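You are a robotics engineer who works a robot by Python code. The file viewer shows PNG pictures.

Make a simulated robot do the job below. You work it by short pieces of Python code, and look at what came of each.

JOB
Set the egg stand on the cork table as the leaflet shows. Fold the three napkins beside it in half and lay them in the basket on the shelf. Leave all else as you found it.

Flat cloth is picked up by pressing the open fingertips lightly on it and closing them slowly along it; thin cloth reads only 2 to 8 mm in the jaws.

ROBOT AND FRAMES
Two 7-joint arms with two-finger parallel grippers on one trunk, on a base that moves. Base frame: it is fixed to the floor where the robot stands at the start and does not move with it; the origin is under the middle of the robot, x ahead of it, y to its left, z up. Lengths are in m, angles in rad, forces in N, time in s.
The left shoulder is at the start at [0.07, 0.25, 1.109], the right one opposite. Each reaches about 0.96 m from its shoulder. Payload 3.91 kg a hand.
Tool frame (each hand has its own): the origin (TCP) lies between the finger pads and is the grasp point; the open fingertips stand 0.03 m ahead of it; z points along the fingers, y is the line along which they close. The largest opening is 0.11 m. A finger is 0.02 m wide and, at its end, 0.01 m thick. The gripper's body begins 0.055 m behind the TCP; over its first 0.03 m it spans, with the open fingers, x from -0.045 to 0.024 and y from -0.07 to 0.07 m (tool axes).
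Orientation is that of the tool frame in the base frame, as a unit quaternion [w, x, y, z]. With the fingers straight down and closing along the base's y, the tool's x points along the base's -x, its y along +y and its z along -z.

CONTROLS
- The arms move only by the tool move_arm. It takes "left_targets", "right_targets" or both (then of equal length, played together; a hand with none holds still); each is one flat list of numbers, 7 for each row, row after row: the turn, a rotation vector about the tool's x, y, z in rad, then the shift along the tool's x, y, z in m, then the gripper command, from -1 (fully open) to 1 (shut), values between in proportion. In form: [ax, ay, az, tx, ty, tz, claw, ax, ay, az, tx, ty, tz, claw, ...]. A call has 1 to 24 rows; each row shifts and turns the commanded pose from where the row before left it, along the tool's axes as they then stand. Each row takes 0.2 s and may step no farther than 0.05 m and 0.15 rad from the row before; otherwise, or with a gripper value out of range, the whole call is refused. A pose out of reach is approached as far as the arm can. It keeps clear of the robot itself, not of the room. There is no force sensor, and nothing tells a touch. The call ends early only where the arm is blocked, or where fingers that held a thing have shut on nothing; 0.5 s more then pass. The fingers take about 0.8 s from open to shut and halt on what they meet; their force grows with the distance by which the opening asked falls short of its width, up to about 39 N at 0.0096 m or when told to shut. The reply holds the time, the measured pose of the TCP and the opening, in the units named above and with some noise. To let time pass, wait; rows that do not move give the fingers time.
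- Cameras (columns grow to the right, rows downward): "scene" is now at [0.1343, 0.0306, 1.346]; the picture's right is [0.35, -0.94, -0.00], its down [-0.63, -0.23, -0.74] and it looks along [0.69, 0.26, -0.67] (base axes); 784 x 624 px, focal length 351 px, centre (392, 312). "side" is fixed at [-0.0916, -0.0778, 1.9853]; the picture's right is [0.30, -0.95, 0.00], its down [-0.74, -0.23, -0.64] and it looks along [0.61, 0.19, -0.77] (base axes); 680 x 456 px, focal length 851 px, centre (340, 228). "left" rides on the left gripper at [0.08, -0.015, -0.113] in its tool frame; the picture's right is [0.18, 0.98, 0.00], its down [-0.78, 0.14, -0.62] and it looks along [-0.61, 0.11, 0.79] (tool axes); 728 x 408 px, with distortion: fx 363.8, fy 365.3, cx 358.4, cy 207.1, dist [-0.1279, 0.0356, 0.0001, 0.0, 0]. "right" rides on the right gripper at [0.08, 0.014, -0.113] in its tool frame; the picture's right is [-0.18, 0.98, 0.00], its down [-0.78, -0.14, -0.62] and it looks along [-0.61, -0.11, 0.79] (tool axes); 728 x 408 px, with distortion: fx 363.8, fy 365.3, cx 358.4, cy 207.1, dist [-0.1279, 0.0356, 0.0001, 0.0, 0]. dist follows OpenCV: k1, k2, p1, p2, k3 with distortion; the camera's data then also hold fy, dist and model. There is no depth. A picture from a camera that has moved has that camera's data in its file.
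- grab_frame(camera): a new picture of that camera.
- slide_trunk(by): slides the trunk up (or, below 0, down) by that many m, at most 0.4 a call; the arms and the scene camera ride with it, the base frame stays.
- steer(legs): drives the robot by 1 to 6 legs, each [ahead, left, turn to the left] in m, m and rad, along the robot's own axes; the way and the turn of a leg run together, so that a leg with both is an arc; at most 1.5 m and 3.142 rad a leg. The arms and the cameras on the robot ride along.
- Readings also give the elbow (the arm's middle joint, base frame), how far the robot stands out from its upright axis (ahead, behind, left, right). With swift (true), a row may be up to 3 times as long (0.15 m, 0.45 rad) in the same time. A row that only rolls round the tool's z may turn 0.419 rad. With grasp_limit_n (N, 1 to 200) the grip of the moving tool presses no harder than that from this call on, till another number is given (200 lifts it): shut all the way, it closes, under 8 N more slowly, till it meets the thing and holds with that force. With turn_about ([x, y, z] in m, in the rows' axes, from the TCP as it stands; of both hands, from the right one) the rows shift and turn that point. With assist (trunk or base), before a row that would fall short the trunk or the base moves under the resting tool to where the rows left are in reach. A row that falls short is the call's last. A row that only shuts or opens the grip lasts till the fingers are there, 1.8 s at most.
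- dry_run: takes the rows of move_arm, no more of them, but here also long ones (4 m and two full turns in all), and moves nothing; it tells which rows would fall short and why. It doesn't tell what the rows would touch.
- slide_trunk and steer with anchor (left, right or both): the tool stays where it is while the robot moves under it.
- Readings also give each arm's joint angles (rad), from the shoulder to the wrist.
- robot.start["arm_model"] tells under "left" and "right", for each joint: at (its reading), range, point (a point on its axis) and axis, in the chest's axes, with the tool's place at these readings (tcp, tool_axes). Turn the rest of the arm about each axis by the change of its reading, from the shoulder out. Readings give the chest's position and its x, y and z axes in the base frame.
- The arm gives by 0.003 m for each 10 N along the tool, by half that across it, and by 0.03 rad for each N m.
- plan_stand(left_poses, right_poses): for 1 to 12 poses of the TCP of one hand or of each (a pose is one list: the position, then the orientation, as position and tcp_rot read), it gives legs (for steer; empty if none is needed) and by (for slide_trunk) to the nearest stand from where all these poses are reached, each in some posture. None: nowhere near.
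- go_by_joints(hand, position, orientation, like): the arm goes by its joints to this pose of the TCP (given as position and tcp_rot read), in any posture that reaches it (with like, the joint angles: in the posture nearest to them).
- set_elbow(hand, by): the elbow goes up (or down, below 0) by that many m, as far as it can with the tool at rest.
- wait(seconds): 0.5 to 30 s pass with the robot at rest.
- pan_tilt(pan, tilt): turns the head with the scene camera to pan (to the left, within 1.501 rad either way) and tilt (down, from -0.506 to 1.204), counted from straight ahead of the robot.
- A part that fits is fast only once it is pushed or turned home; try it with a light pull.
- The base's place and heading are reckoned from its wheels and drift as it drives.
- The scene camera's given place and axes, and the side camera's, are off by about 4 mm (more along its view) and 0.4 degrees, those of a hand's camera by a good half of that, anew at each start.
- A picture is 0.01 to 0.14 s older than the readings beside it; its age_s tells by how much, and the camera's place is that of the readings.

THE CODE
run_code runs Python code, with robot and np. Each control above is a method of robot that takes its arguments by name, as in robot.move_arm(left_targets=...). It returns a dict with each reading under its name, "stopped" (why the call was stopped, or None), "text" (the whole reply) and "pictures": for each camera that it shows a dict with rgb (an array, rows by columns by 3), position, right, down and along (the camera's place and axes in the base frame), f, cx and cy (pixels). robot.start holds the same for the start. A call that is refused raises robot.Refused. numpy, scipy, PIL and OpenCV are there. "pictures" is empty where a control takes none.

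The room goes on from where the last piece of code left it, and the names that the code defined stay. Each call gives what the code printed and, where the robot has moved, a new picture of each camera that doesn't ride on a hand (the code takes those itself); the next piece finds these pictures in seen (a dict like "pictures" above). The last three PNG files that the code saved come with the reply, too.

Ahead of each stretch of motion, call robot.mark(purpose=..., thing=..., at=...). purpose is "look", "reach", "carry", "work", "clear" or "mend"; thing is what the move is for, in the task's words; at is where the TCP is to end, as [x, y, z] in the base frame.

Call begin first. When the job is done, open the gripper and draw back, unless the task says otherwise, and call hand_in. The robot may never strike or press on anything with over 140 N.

Request:
begin()

```text
The code runs in /workdir/runs/start0.
time_s: 0.0
left_position: [0.5418, 0.3955, 1.0211]
left_tcp_rot: [0.003, 0.0, 1.0, -0.004]
left_finger_gap: 0.11
left_joint angles: [1.862, 1.166, -1.658, 1.838, 1.728, -1.702, 0.679]
left_elbow: [0.239, 0.6101, 1.1581]
right_position: [0.4927, -0.086, 1.0287]
right_tcp_rot: [0.004, -0.002, 1.0, 0.0]
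right_finger_gap: 0.11
right_joint angles: [1.756, 0.565, -1.482, 1.965, -1.363, 1.679, -1.726]
right_elbow: [0.4121, -0.4469, 1.1749]
trunk travel left (down, up): [-0.544, 0.396]
robot x, y, heading: [-0.0004, -0.0008, 0.006]
stands out: [0.6, 0.29, 0.68, 0.52]
chest position: [0.0044, 0.0011, 1.1091]
chest axes: [[1.0, 0.0, -0.0037], [0.0, 1.0, -0.001], [0.0037, 0.001, 1.0]]
head pan, tilt: [0.354, 0.733]
at 0 s; pictures: scene, side
```

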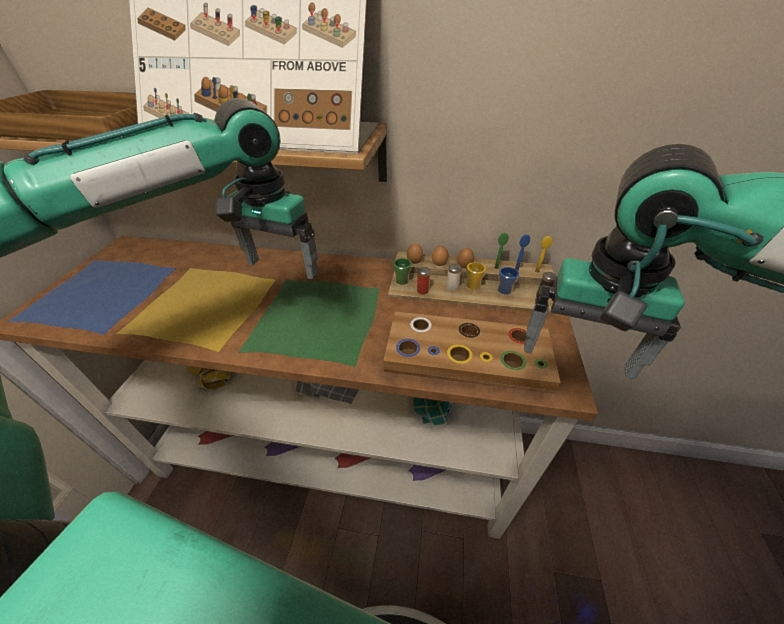

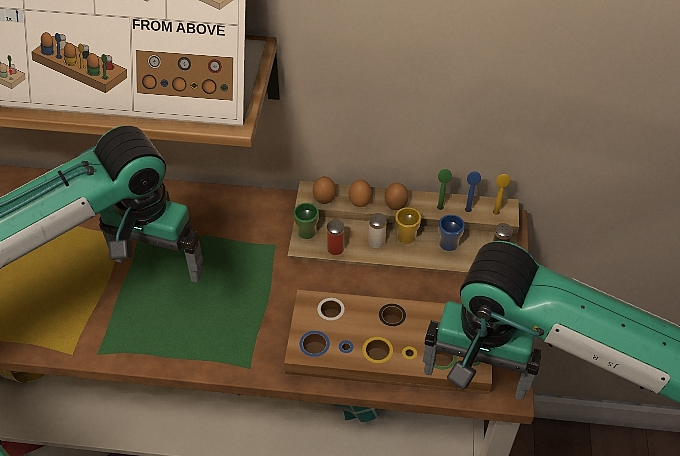

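```python
import json, cv2
from PIL import Image
print(robot.start.keys())
for k,v in robot.start.items():
    if k!='pictures': print(k, v)
for c,p in robot.start['pictures'].items():
    print(c,{k:(v if k!='rgb' else v.shape) for k,v in p.items()})
print([m for m in dir(robot) if not m.startswith('_')])
```

```text
dict_keys(['stopped', 'text', 'time_s', 'left_position', 'left_tcp_rot', 'left_finger_gap', 'left_joint angles', 'left_elbow', 'right_position', 'right_tcp_rot', 'right_finger_gap', 'right_joint angles', 'right_elbow', 'trunk travel left (down, up)', 'robot x, y, heading', 'stands out', 'chest position', 'chest axes', 'head pan, tilt', 'pictures', 'arm_model'])
stopped None
text time_s: 0.0
left_position: [0.5418, 0.3955, 1.0211]
left_tcp_rot: [0.003, 0.0, 1.0, -0.004]
left_finger_gap: 0.11
left_joint angles: [1.862, 1.166, -1.658, 1.838, 1.728, -1.702, 0.679]
left_elbow: [0.239, 0.6101, 1.1581]
right_position: [0.4927, -0.086, 1.0287]
right_tcp_rot: [0.004, -0.002, 1.0, 0.0]
right_finger_gap: 0.11
right_joint angles: [1.756, 0.565, -1.482, 1.965, -1.363, 1.679, -1.726]
right_elbow: [0.4121, -0.4469, 1.1749]
trunk travel left (down, up): [-0.544, 0.396]
robot x, y, heading: [-0.0004, -0.0008, 0.006]
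stands out: [0.6, 0.29, 0.68, 0.52]
chest position: [0.0044, 0.0011, 1.1091]
chest axes: [[1.0, 0.0, -0.0037], [0.0, 1.0, -0.001], [0.0037, 0.001, 1.0]]
head pan, tilt: [0.354, 0.733]
time_s 0.0
left_position [0.5418, 0.3955, 1.0211]
left_tcp_rot [0.003, 0.0, 1.0, -0.004]
left_finger_gap 0.11
left_joint angles [1.862, 1.166, -1.658, 1.838, 1.728, -1.702, 0.679]
left_elbow [0.239, 0.6101, 1.1581]
right_position [0.4927, -0.086, 1.0287]
right_tcp_rot [0.004, -0.002, 1.0, 0.0]
right_finger_gap 0.11
right_joint angles [1.756, 0.565, -1.482, 1.965, -1.363, 1.679, -1.726]
right_elbow [0.4121, -0.4469, 1.1749]
trunk travel left (down, up) [-0.544, 0.396]
robot x, y, heading [-0.0004, -0.0008, 0.006]
stands out [0.6, 0.29, 0.68, 0.52]
chest position [0.0044, 0.0011, 1.1091]
chest axes [[1.0, 0.0, -0.0037], [0.0, 1.0, -0.001], [0.0037, 0.001, 1.0]]
head pan, tilt [0.354, 0.733]
arm_model {'left': {'at': [1.86209, 1.16623, -1.65876, 1.83818, 1.72788, -1.70239, 0.67876], 'range': [[-1.15192, 2.96706], [-0.40143, 2.56563], [-2.56563, 2.56563], [0.03491, 2.51327], [-2.86234, 2.86234], [-2.00713, 2.00713], [-3.00197, 3.00197]], 'point': [[0.0659, 0.1733, 0.0008], [0.0659, 0.2489, 0.0008], [0.1111, 0.3592, 0.0147], [0.2346, 0.6087, 0.0506], [0.3378, 0.5508, 0.0709], [0.5316, 0.3946, 0.1074], [0.5323, 0.3943, 0.0524]], 'axis': [[0.0, -1.0, -0.001], [-0.2907, -0.001, 0.9568], [-0.3766, -0.9192, -0.1154], [0.2123, 0.0356, -0.9766], [-0.7702, 0.6211, -0.1448], [-0.6272, -0.7788, -0.0045], [-0.0135, 0.005, 0.9999]], 'slides': [False, False, False, False, False, False, False], 'tcp': [0.5341, 0.3936, -0.0826], 'tool_axes': [[-0.9999, -0.0007, -0.0135], [-0.0006, 1.0, -0.0051], [0.0135, -0.005, -0.9999]]}, 'right': {'at': [1.75632, 0.56479, -1.48248, 1.96489, -1.36275, 1.67883, -1.72613], 'range':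 [[-1.15192, 2.96706], [-0.40143, 2.56563], [-2.56563, 2.56563], [0.03491, 2.51327], [-2.86234, 2.86234], [-2.00713, 2.00713], [-3.00197, 3.00197]], 'point': [[0.0659, -0.1755, 0.0004], [0.0659, -0.2511, 0.0003], [0.1654, -0.3153, 0.0193], [0.4079, -0.4484, 0.0674], [0.4448, -0.3355, 0.0851], [0.4824, -0.0884, 0.1135], [0.4832, -0.0882, 0.0585]], 'axis': [[0.0, -1.0, -0.001], [0.1882, 0.001, -0.9821], [0.8296, -0.5353, 0.1584], [-0.2338, -0.0755, 0.9693], [0.1495, 0.9823, 0.1126], [-0.9883, 0.1519, -0.0135], [0.0141, 0.0026, -0.9999]], 'slides': [False, False, False, False, False, False, False], 'tcp': [0.4851, -0.0879, -0.0765], 'tool_axes': [[-0.9999, -0.0029, -0.0141], [-0.0029, 1.0, 0.0026], [0.0141, 0.0026, -0.9999]]}}
scene {'position': array([0.1343, 0.0306, 1.346 ]), 'right': array([ 3.465e-01, -9.380e-01, -4.000e-04]), 'down': array([-0.6303, -0.2326, -0.7407]), 'along': array([ 0.6947,  0.2569, -0.6719]), 'f': 351.0, 'cx': 392.0, 'cy': 312.0, 'age_s': 0.039, 'rgb': (624, 784, 3)}
right {'position': array([ 0.4125, -0.0714,  1.1404]), 'right': array([0.1752, 0.9845, 0.0012]), 'down': array([ 0.7726, -0.1382,  0.6198]), 'along': array([ 0.6103, -0.1077, -0.7848]), 'f': 363.8, 'cx': 358.4, 'cy': 207.1, 'fy': 365.3, 'dist': array([-1.279e-01,  3.560e-02,  1.000e-04,  0.000e+00,  0.000e+00]), 'model': 'radial', 'age_s': 0.018, 'rgb': (408, 728, 3)}
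left {'position': array([0.4612, 0.3822, 1.1335]), 'right': array([-0.179 ,  0.9838, -0.0081]), 'down': array([0.7724, 0.1456, 0.6183]), 'along': array([ 0.6094,  0.1044, -0.7859]), 'f': 363.8, 'cx': 358.4, 'cy': 207.1, 'fy': 365.3, 'dist': array([-1.279e-01,  3.560e-02,  1.000e-04,  0.000e+00,  0.000e+00]), 'model': 'radial', 'age_s': 0.041, 'rgb': (408, 728, 3)}
side {'position': array([-0.0916, -0.0778,  1.9853]), 'right': array([ 0.2972, -0.9548,  0.    ]), 'down': array([-0.7357, -0.229 , -0.6374]), 'along': array([ 0.6086,  0.1895, -0.7705]), 'f': 850.9, 'cx': 340.0, 'cy': 228.0, 'age_s': 0.085, 'rgb': (456, 680, 3)}
['Refused', 'start']
at 0 s; pictures: none, as the robot has not moved
```

```python
def save(img,name,scale=1,crop=None):
    a=img['rgb'] if isinstance(img,dict) else img
    if crop: a=a[crop[1]:crop[3],crop[0]:crop[2]]
    if scale!=1: a=cv2.resize(a,None,fx=scale,fy=scale,interpolation=cv2.INTER_CUBIC)
    Image.fromarray(a).save(name)
def grab(c):
    r=robot.grab_frame(camera=c); return r['pictures'][c]
P0={c:grab(c) for c in ['scene','side','left','right']}
save(P0['left'],'l.png',2); save(P0['right'],'r.png',2)
save(P0['scene'],'s.png',5,(120,0,390,165))
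```

```text
at 0 s; pictures: l.png, r.png, s.png
```

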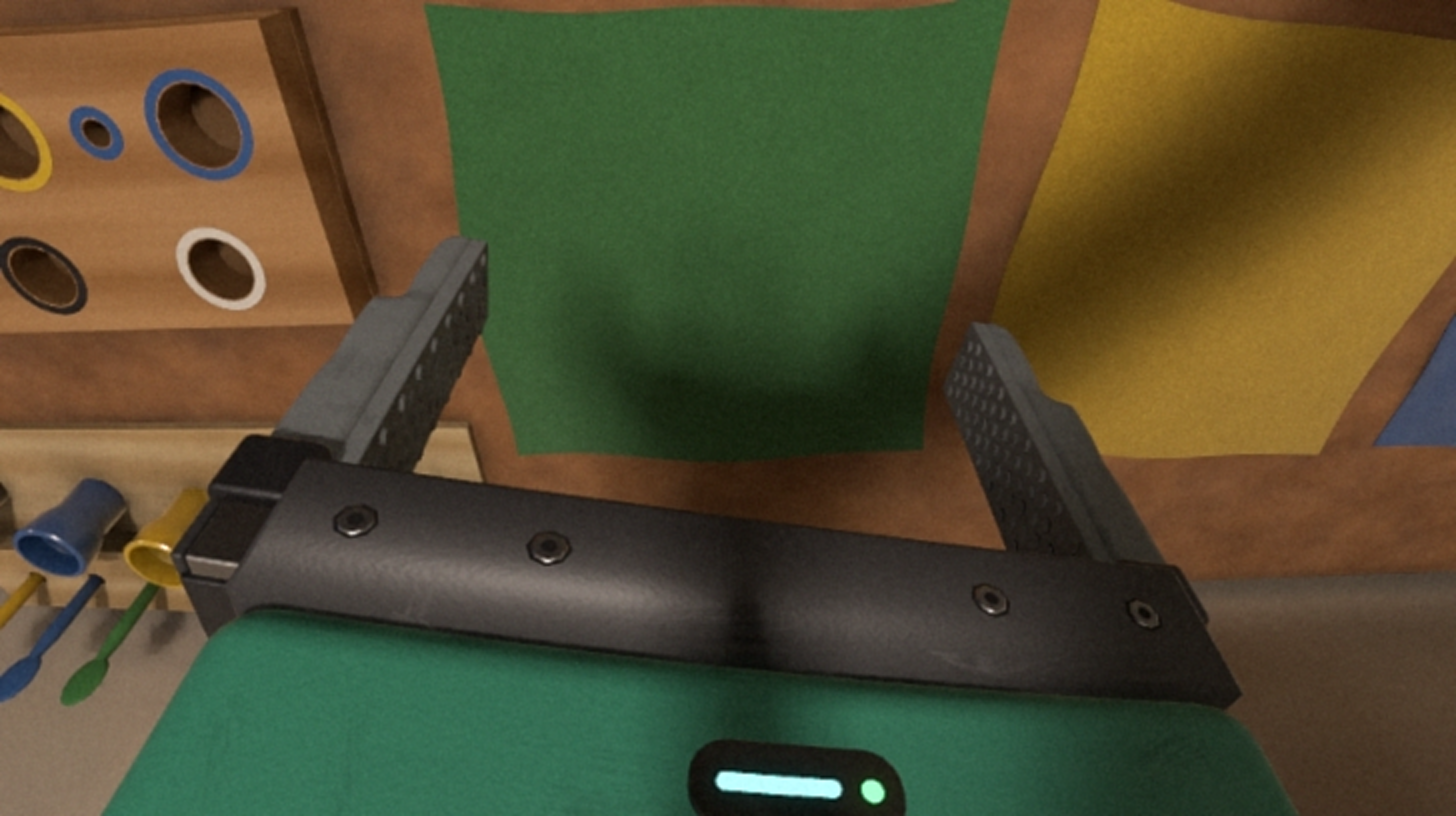

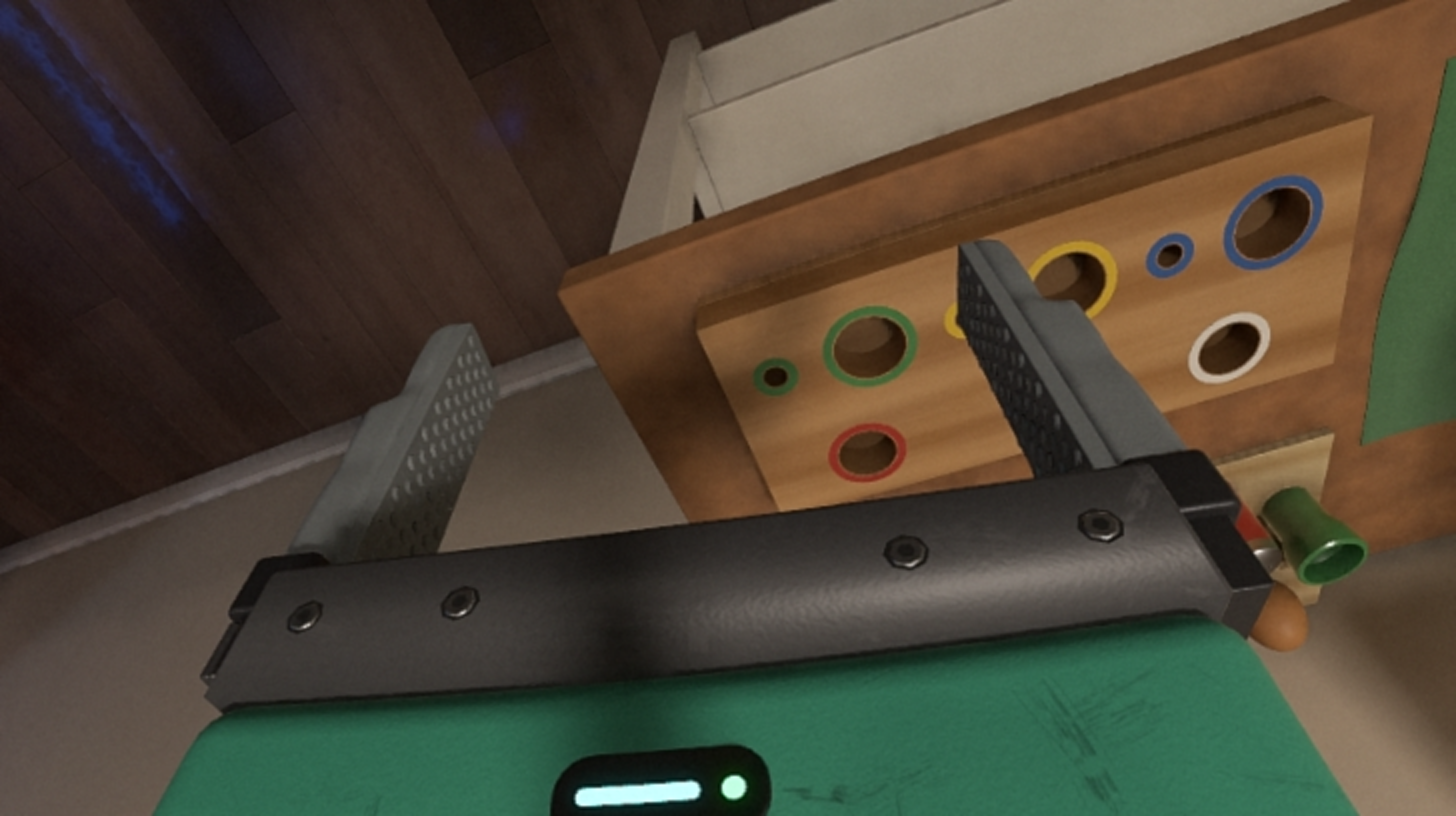

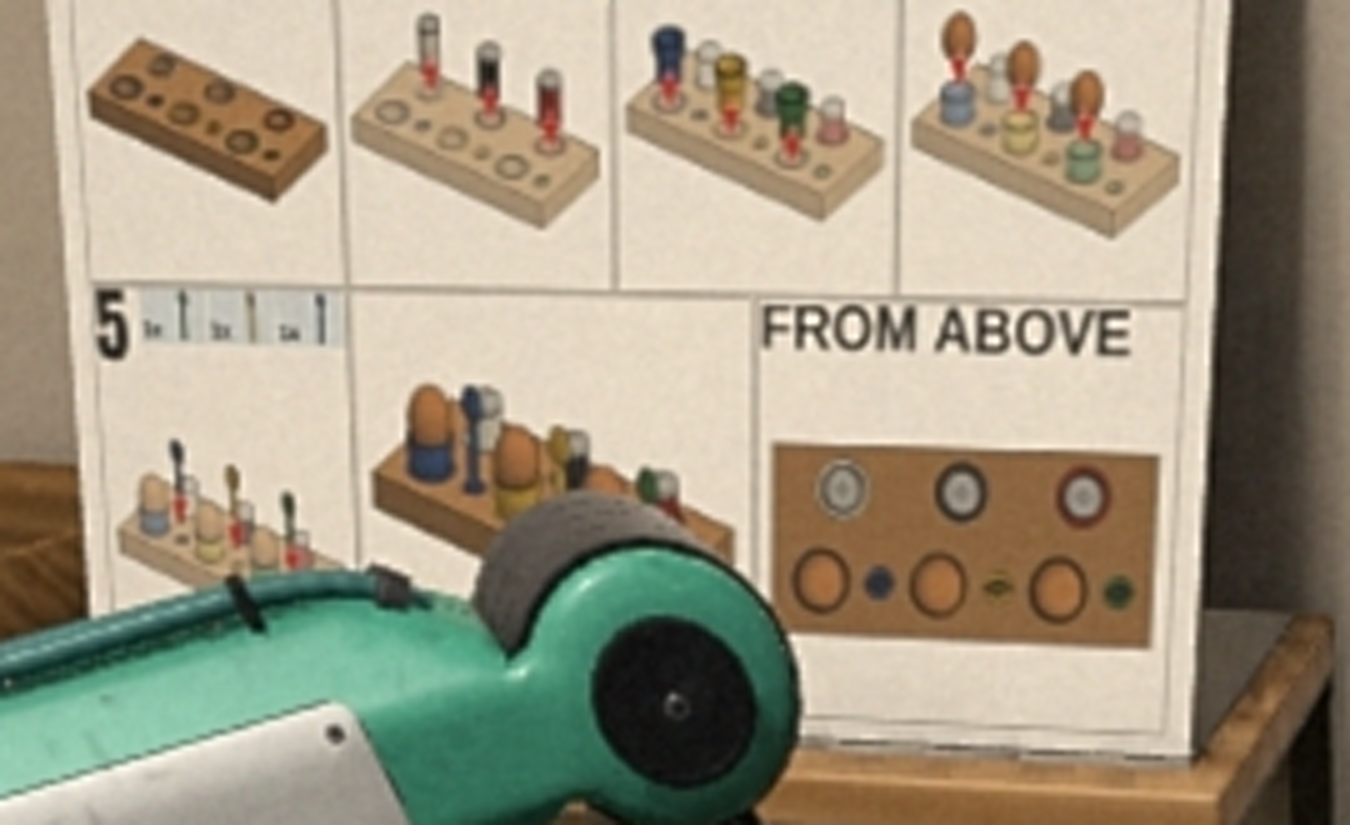

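```python
robot.mark(purpose="look",thing="leaflet",at=[0.5418,0.3955,1.0211])
r=robot.pan_tilt(pan=0.62,tilt=0.30)
print(r['text'])
S1=grab('scene')
save(S1,'s.png',2)
save(P0['side'],'side.png',4,(270,150,550,400))
save(P0['side'],'side2.png',5,(0,0,280,150))
```

```text
time_s: 1.3
left_position: [0.5417, 0.3956, 1.0207]
left_tcp_rot: [0.003, 0.0, 1.0, -0.004]
left_finger_gap: 0.11
left_joint angles: [1.861, 1.166, -1.658, 1.838, 1.728, -1.702, 0.679]
left_elbow: [0.239, 0.6101, 1.1581]
right_position: [0.4933, -0.0862, 1.0289]
right_tcp_rot: [0.003, -0.001, 1.0, 0.0]
right_finger_gap: 0.11
right_joint angles: [1.758, 0.564, -1.482, 1.963, -1.361, 1.681, -1.728]
right_elbow: [0.4121, -0.4469, 1.1749]
trunk travel left (down, up): [-0.544, 0.396]
robot x, y, heading: [-0.0004, -0.0008, 0.006]
stands out: [0.6, 0.29, 0.68, 0.52]
chest position: [0.0044, 0.0011, 1.1091]
chest axes: [[1.0, 0.0, -0.0037], [0.0, 1.0, -0.001], [0.0037, 0.001, 1.0]]
head pan, tilt: [0.618, 0.3]
at 1 s; pictures: scene, side, s.png, side.png, side2.png
```

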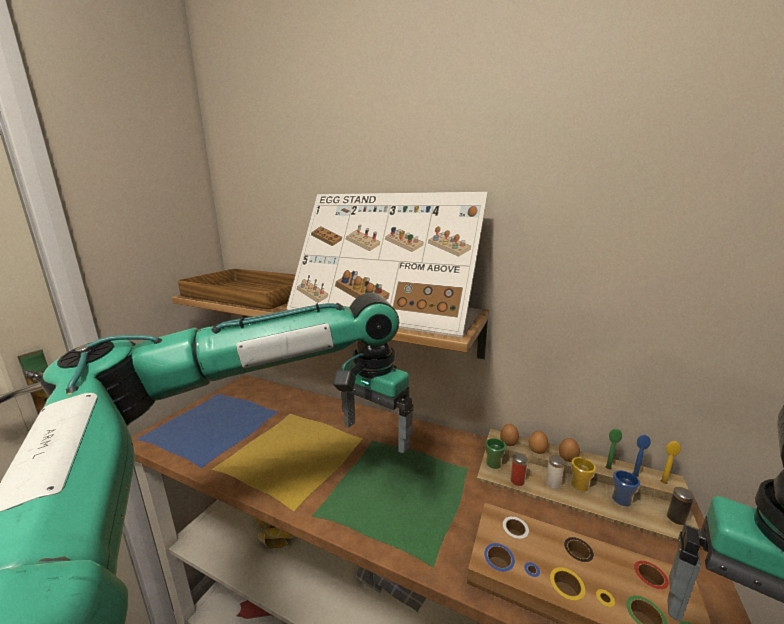

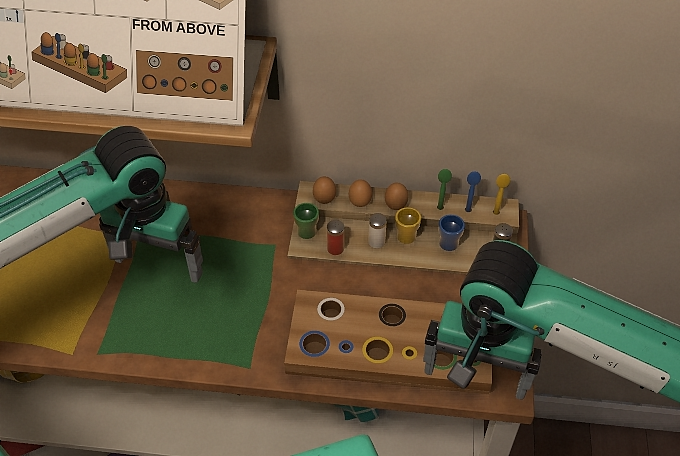

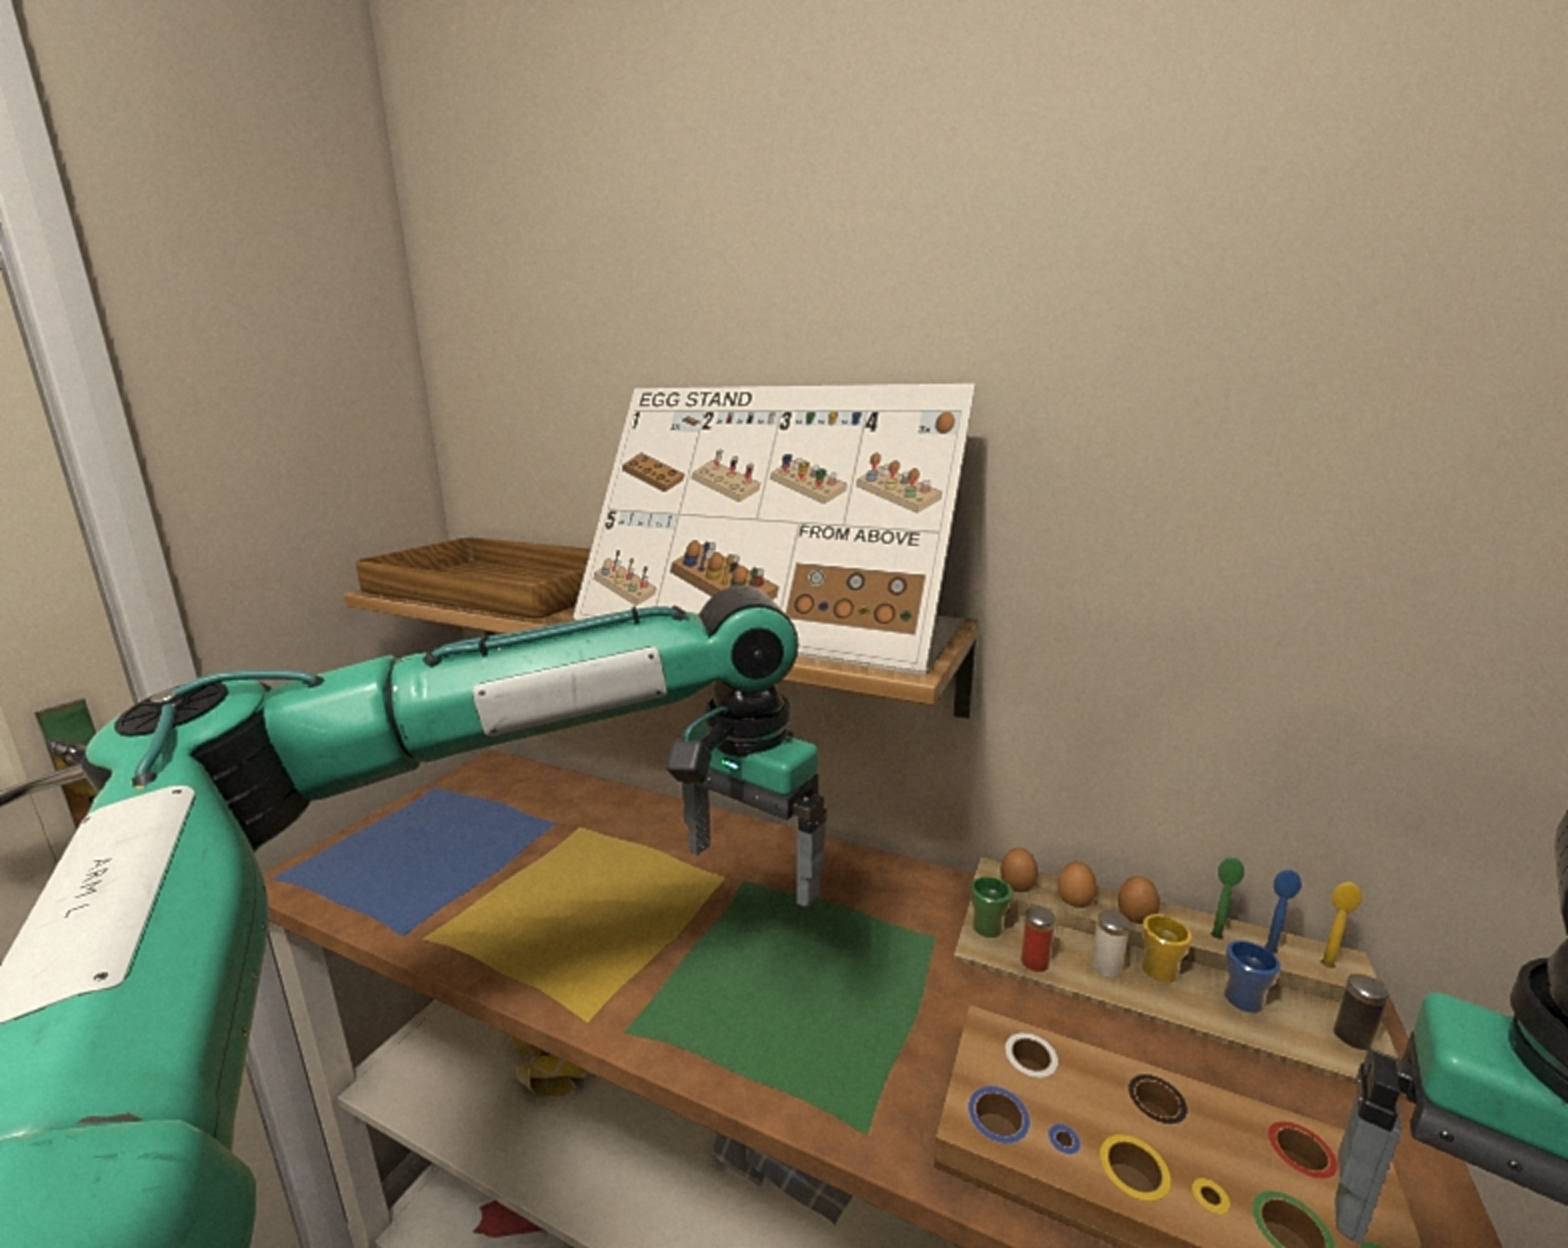

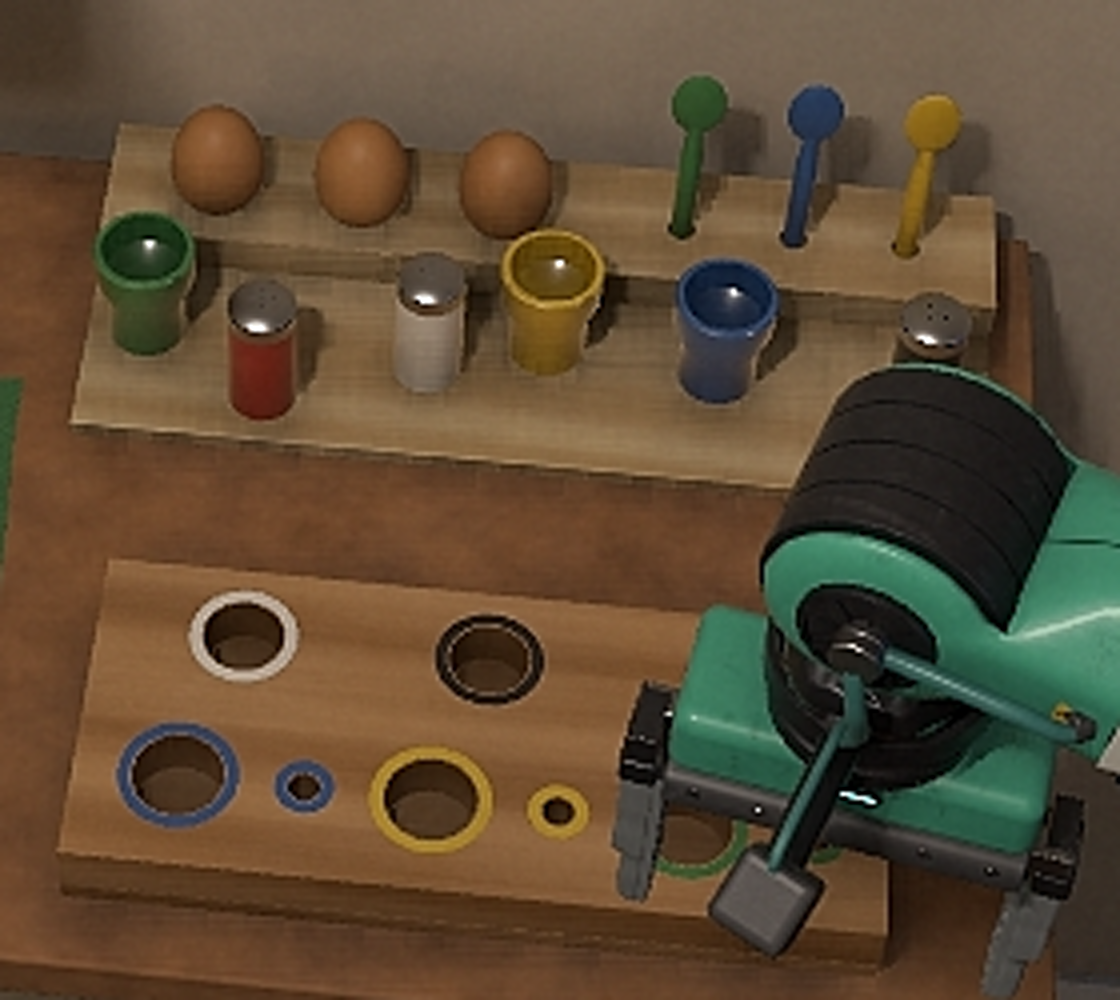

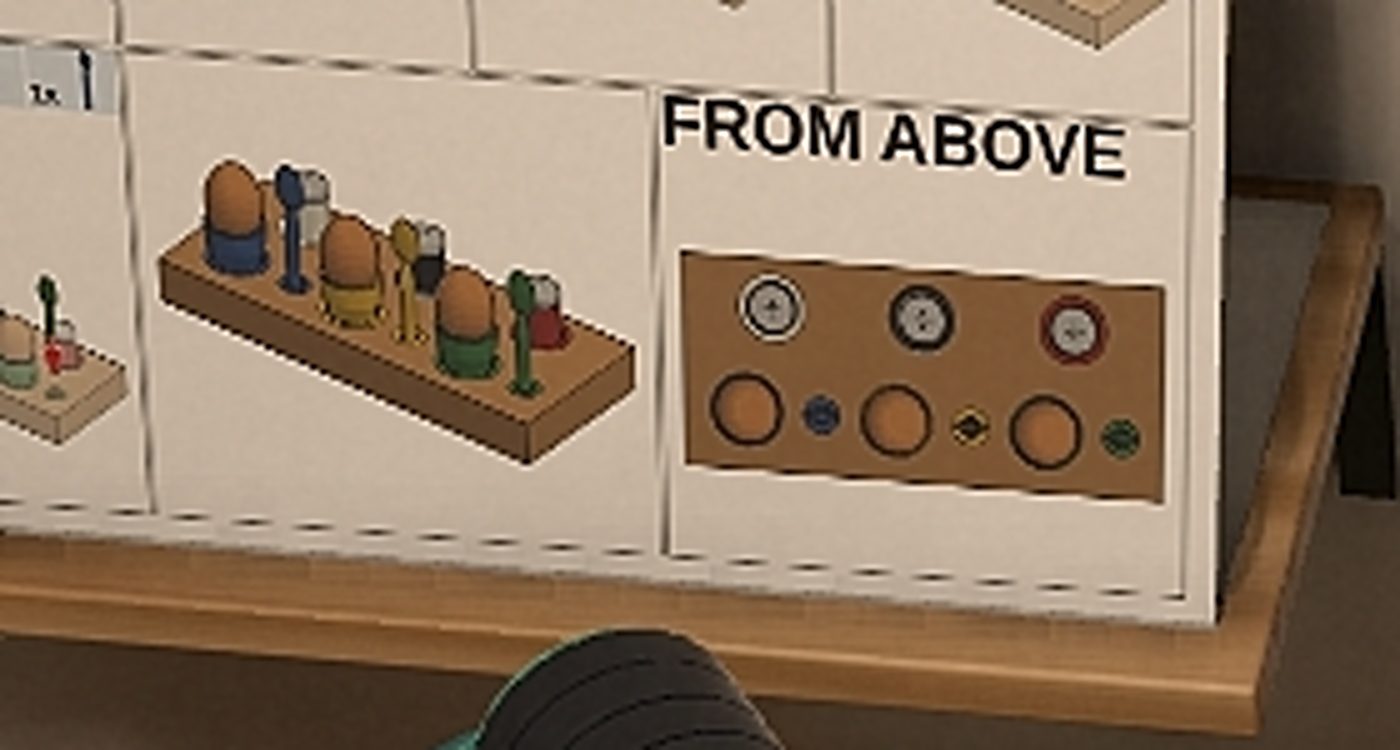

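```python
def avg(c,n=6):
    ps=[grab(c) for _ in range(n)]
    p=dict(ps[-1]); p['rgb']=np.clip(np.mean([q['rgb'].astype(float) for q in ps],0)+.5,0,255).astype(np.uint8)
    for k in ['position','right','down','along']:
        p[k]=np.mean([q[k] for q in ps],0)
    return p
S1=avg('scene',10)
save(S1,'s.png',7,(280,185,500,345))
print({k:v for k,v in S1.items() if k!='rgb'})
SD=avg('side',8); L0=avg('left',6); R0=avg('right',6)
```

```text
{'position': array([0.1322, 0.0562, 1.3853]), 'right': array([ 0.5799, -0.8147, -0.0013]), 'down': array([-0.2447, -0.1726, -0.9541]), 'along': array([ 0.7771,  0.5536, -0.2995]), 'f': 351.0, 'cx': 392.0, 'cy': 312.0, 'age_s': 0.023}
at 1 s; pictures: s.png
```

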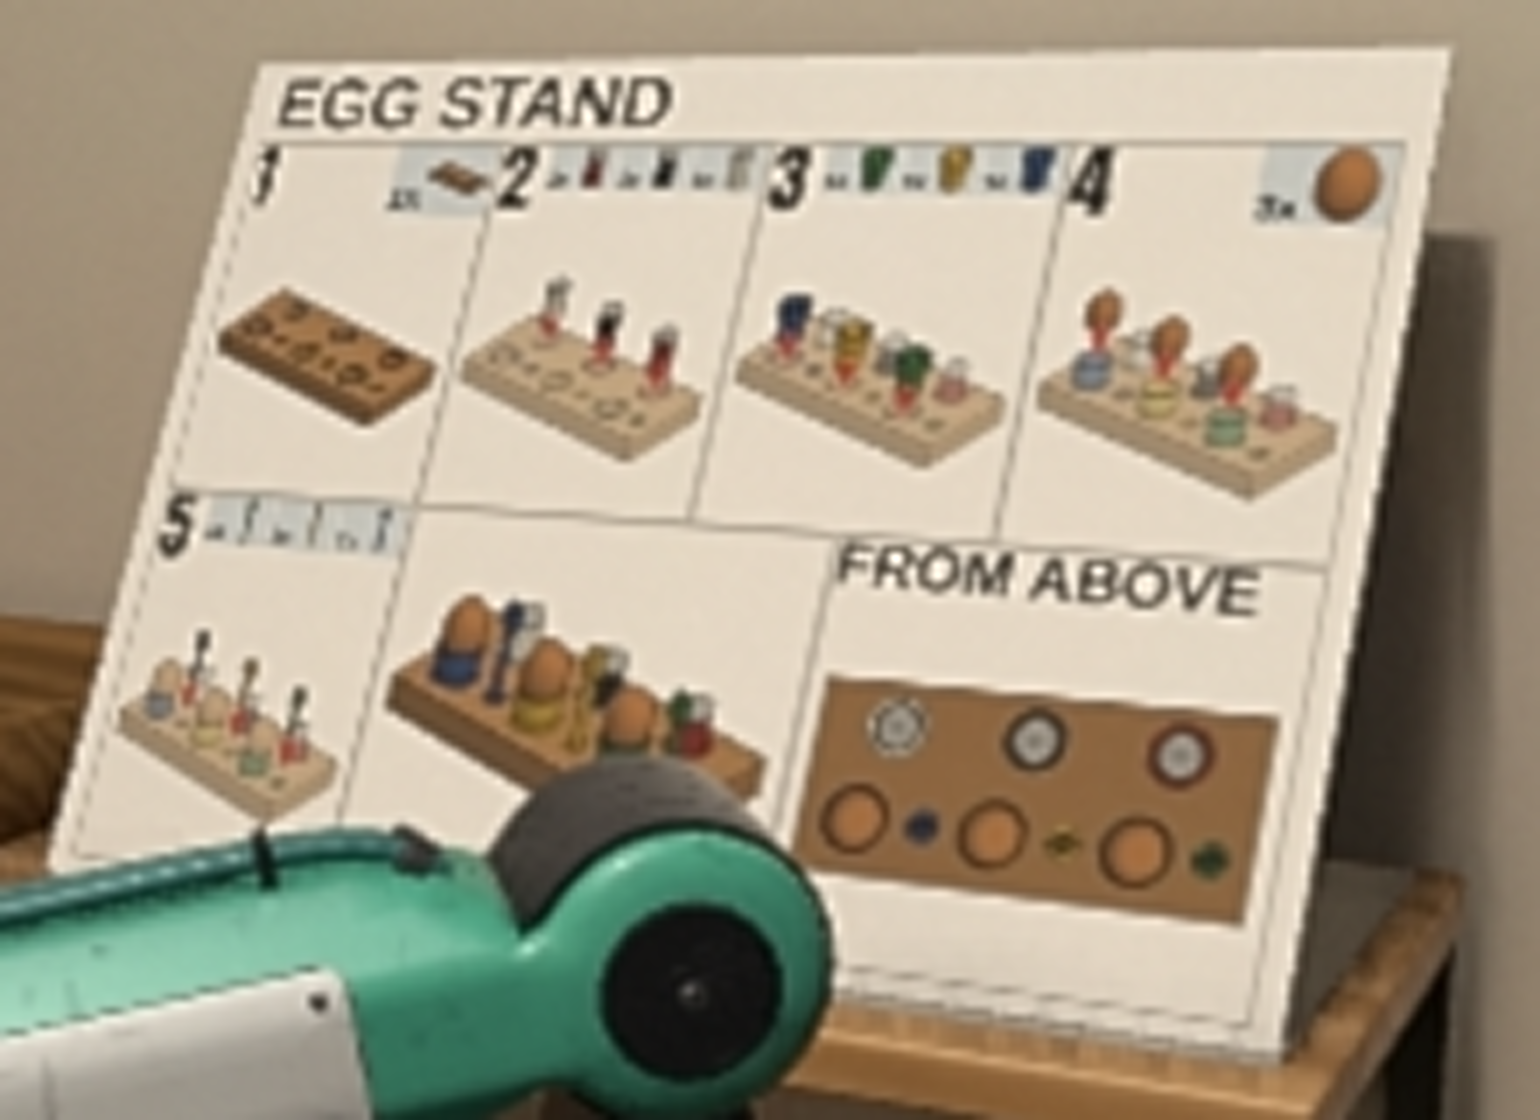

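```python
from scipy.spatial.transform import Rotation as Rot
from scipy.optimize import least_squares
def Rc(p):
    M=np.array([p['right'],p['down'],p['along']],float).T
    u,_,vt=np.linalg.svd(M); return u@vt
def proj(p,X):
    X=np.atleast_2d(np.array(X,float)); c=(X-p['position'])@Rc(p)
    x=c[:,0]/c[:,2]; y=c[:,1]/c[:,2]
    if 'dist' in p:
        k1,k2,p1,p2,k3=p['dist']; r2=x*x+y*y; d=1+k1*r2+k2*r2*r2+k3*r2**3
        x,y=x*d+2*p1*x*y+p2*(r2+2*x*x), y*d+p1*(r2+2*y*y)+2*p2*x*y
    return np.stack([p['f']*x+p['cx'],p.get('fy',p['f'])*y+p['cy']],1)
def ray(p,uv):
    uv=np.atleast_2d(np.array(uv,float))
    x=(uv[:,0]-p['cx'])/p['f']; y=(uv[:,1]-p['cy'])/p.get('fy',p['f'])
    if 'dist' in p:
        k1,k2,p1,p2,k3=p['dist']; x0,y0=x.copy(),y.copy()
        for _ in range(30):
            r2=x*x+y*y; d=1+k1*r2+k2*r2*r2
            x=(x0-2*p1*x*y-p2*(r2+2*x*x))/d; y=(y0-p1*(r2+2*y*y)-2*p2*x*y)/d
    d=np.stack([x,y,np.ones_like(x)],1)@Rc(p).T
    return d/np.linalg.norm(d,axis=1,keepdims=True)
def onz(p,uv,z):
    d=ray(p,uv); t=(z-p['position'][2])/d[:,2]
    return np.squeeze(p['position']+d*t[:,None])
def tri(obs):
    A=np.zeros((3,3)); b=np.zeros(3)
    for p,uv in obs:
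        d=ray(p,uv)[0]; M=np.eye(3)-np.outer(d,d); A+=M; b+=M@p['position']
    X=np.linalg.solve(A,b)
    return X,[np.round(proj(p,X)[0]-uv,1) for p,uv in obs]
def grid(img,name,scale,crop,step=10,pts=None):
    a=img['rgb'][crop[1]:crop[3],crop[0]:crop[2]]
    a=cv2.resize(a,None,fx=scale,fy=scale,interpolation=cv2.INTER_CUBIC).copy()
    H,W=a.shape[:2]
    f=lambda u,o:int(round((u-o+.5)*scale-.5))
    if step:
      for u in range((crop[0]//step+1)*step,crop[2],step):
        cv2.line(a,(f(u,crop[0]),0),(f(u,crop[0]),8),(255,255,0),1)
        if u%(2*step)==0: cv2.putText(a,str(u),(f(u,crop[0])-14,22),0,.45,(255,255,0),1)
      for v in range((crop[1]//step+1)*step,crop[3],step):
        cv2.line(a,(0,f(v,crop[1])),(8,f(v,crop[1])),(255,255,0),1)
        if v%(2*step)==0: cv2.putText(a,str(v),(10,f(v,crop[1])+5),0,.45,(255,255,0),1)
    if pts is not None:
        for u,v in pts: cv2.circle(a,(f(u,crop[0]),f(v,crop[1])),1,(0,255,255),-1)
    Image.fromarray(a).save(name)
np.set_printoptions(precision=4,suppress=True,linewidth=160)
S0=P0['scene']
grid(S0,'a.png',6,(370,220,610,420))
grid(S1,'b.png',6,(460,410,720,624))
grid(SD,'c.png',6,(280,160,540,400))
```

```text
at 1 s; pictures: a.png, b.png, c.png
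```

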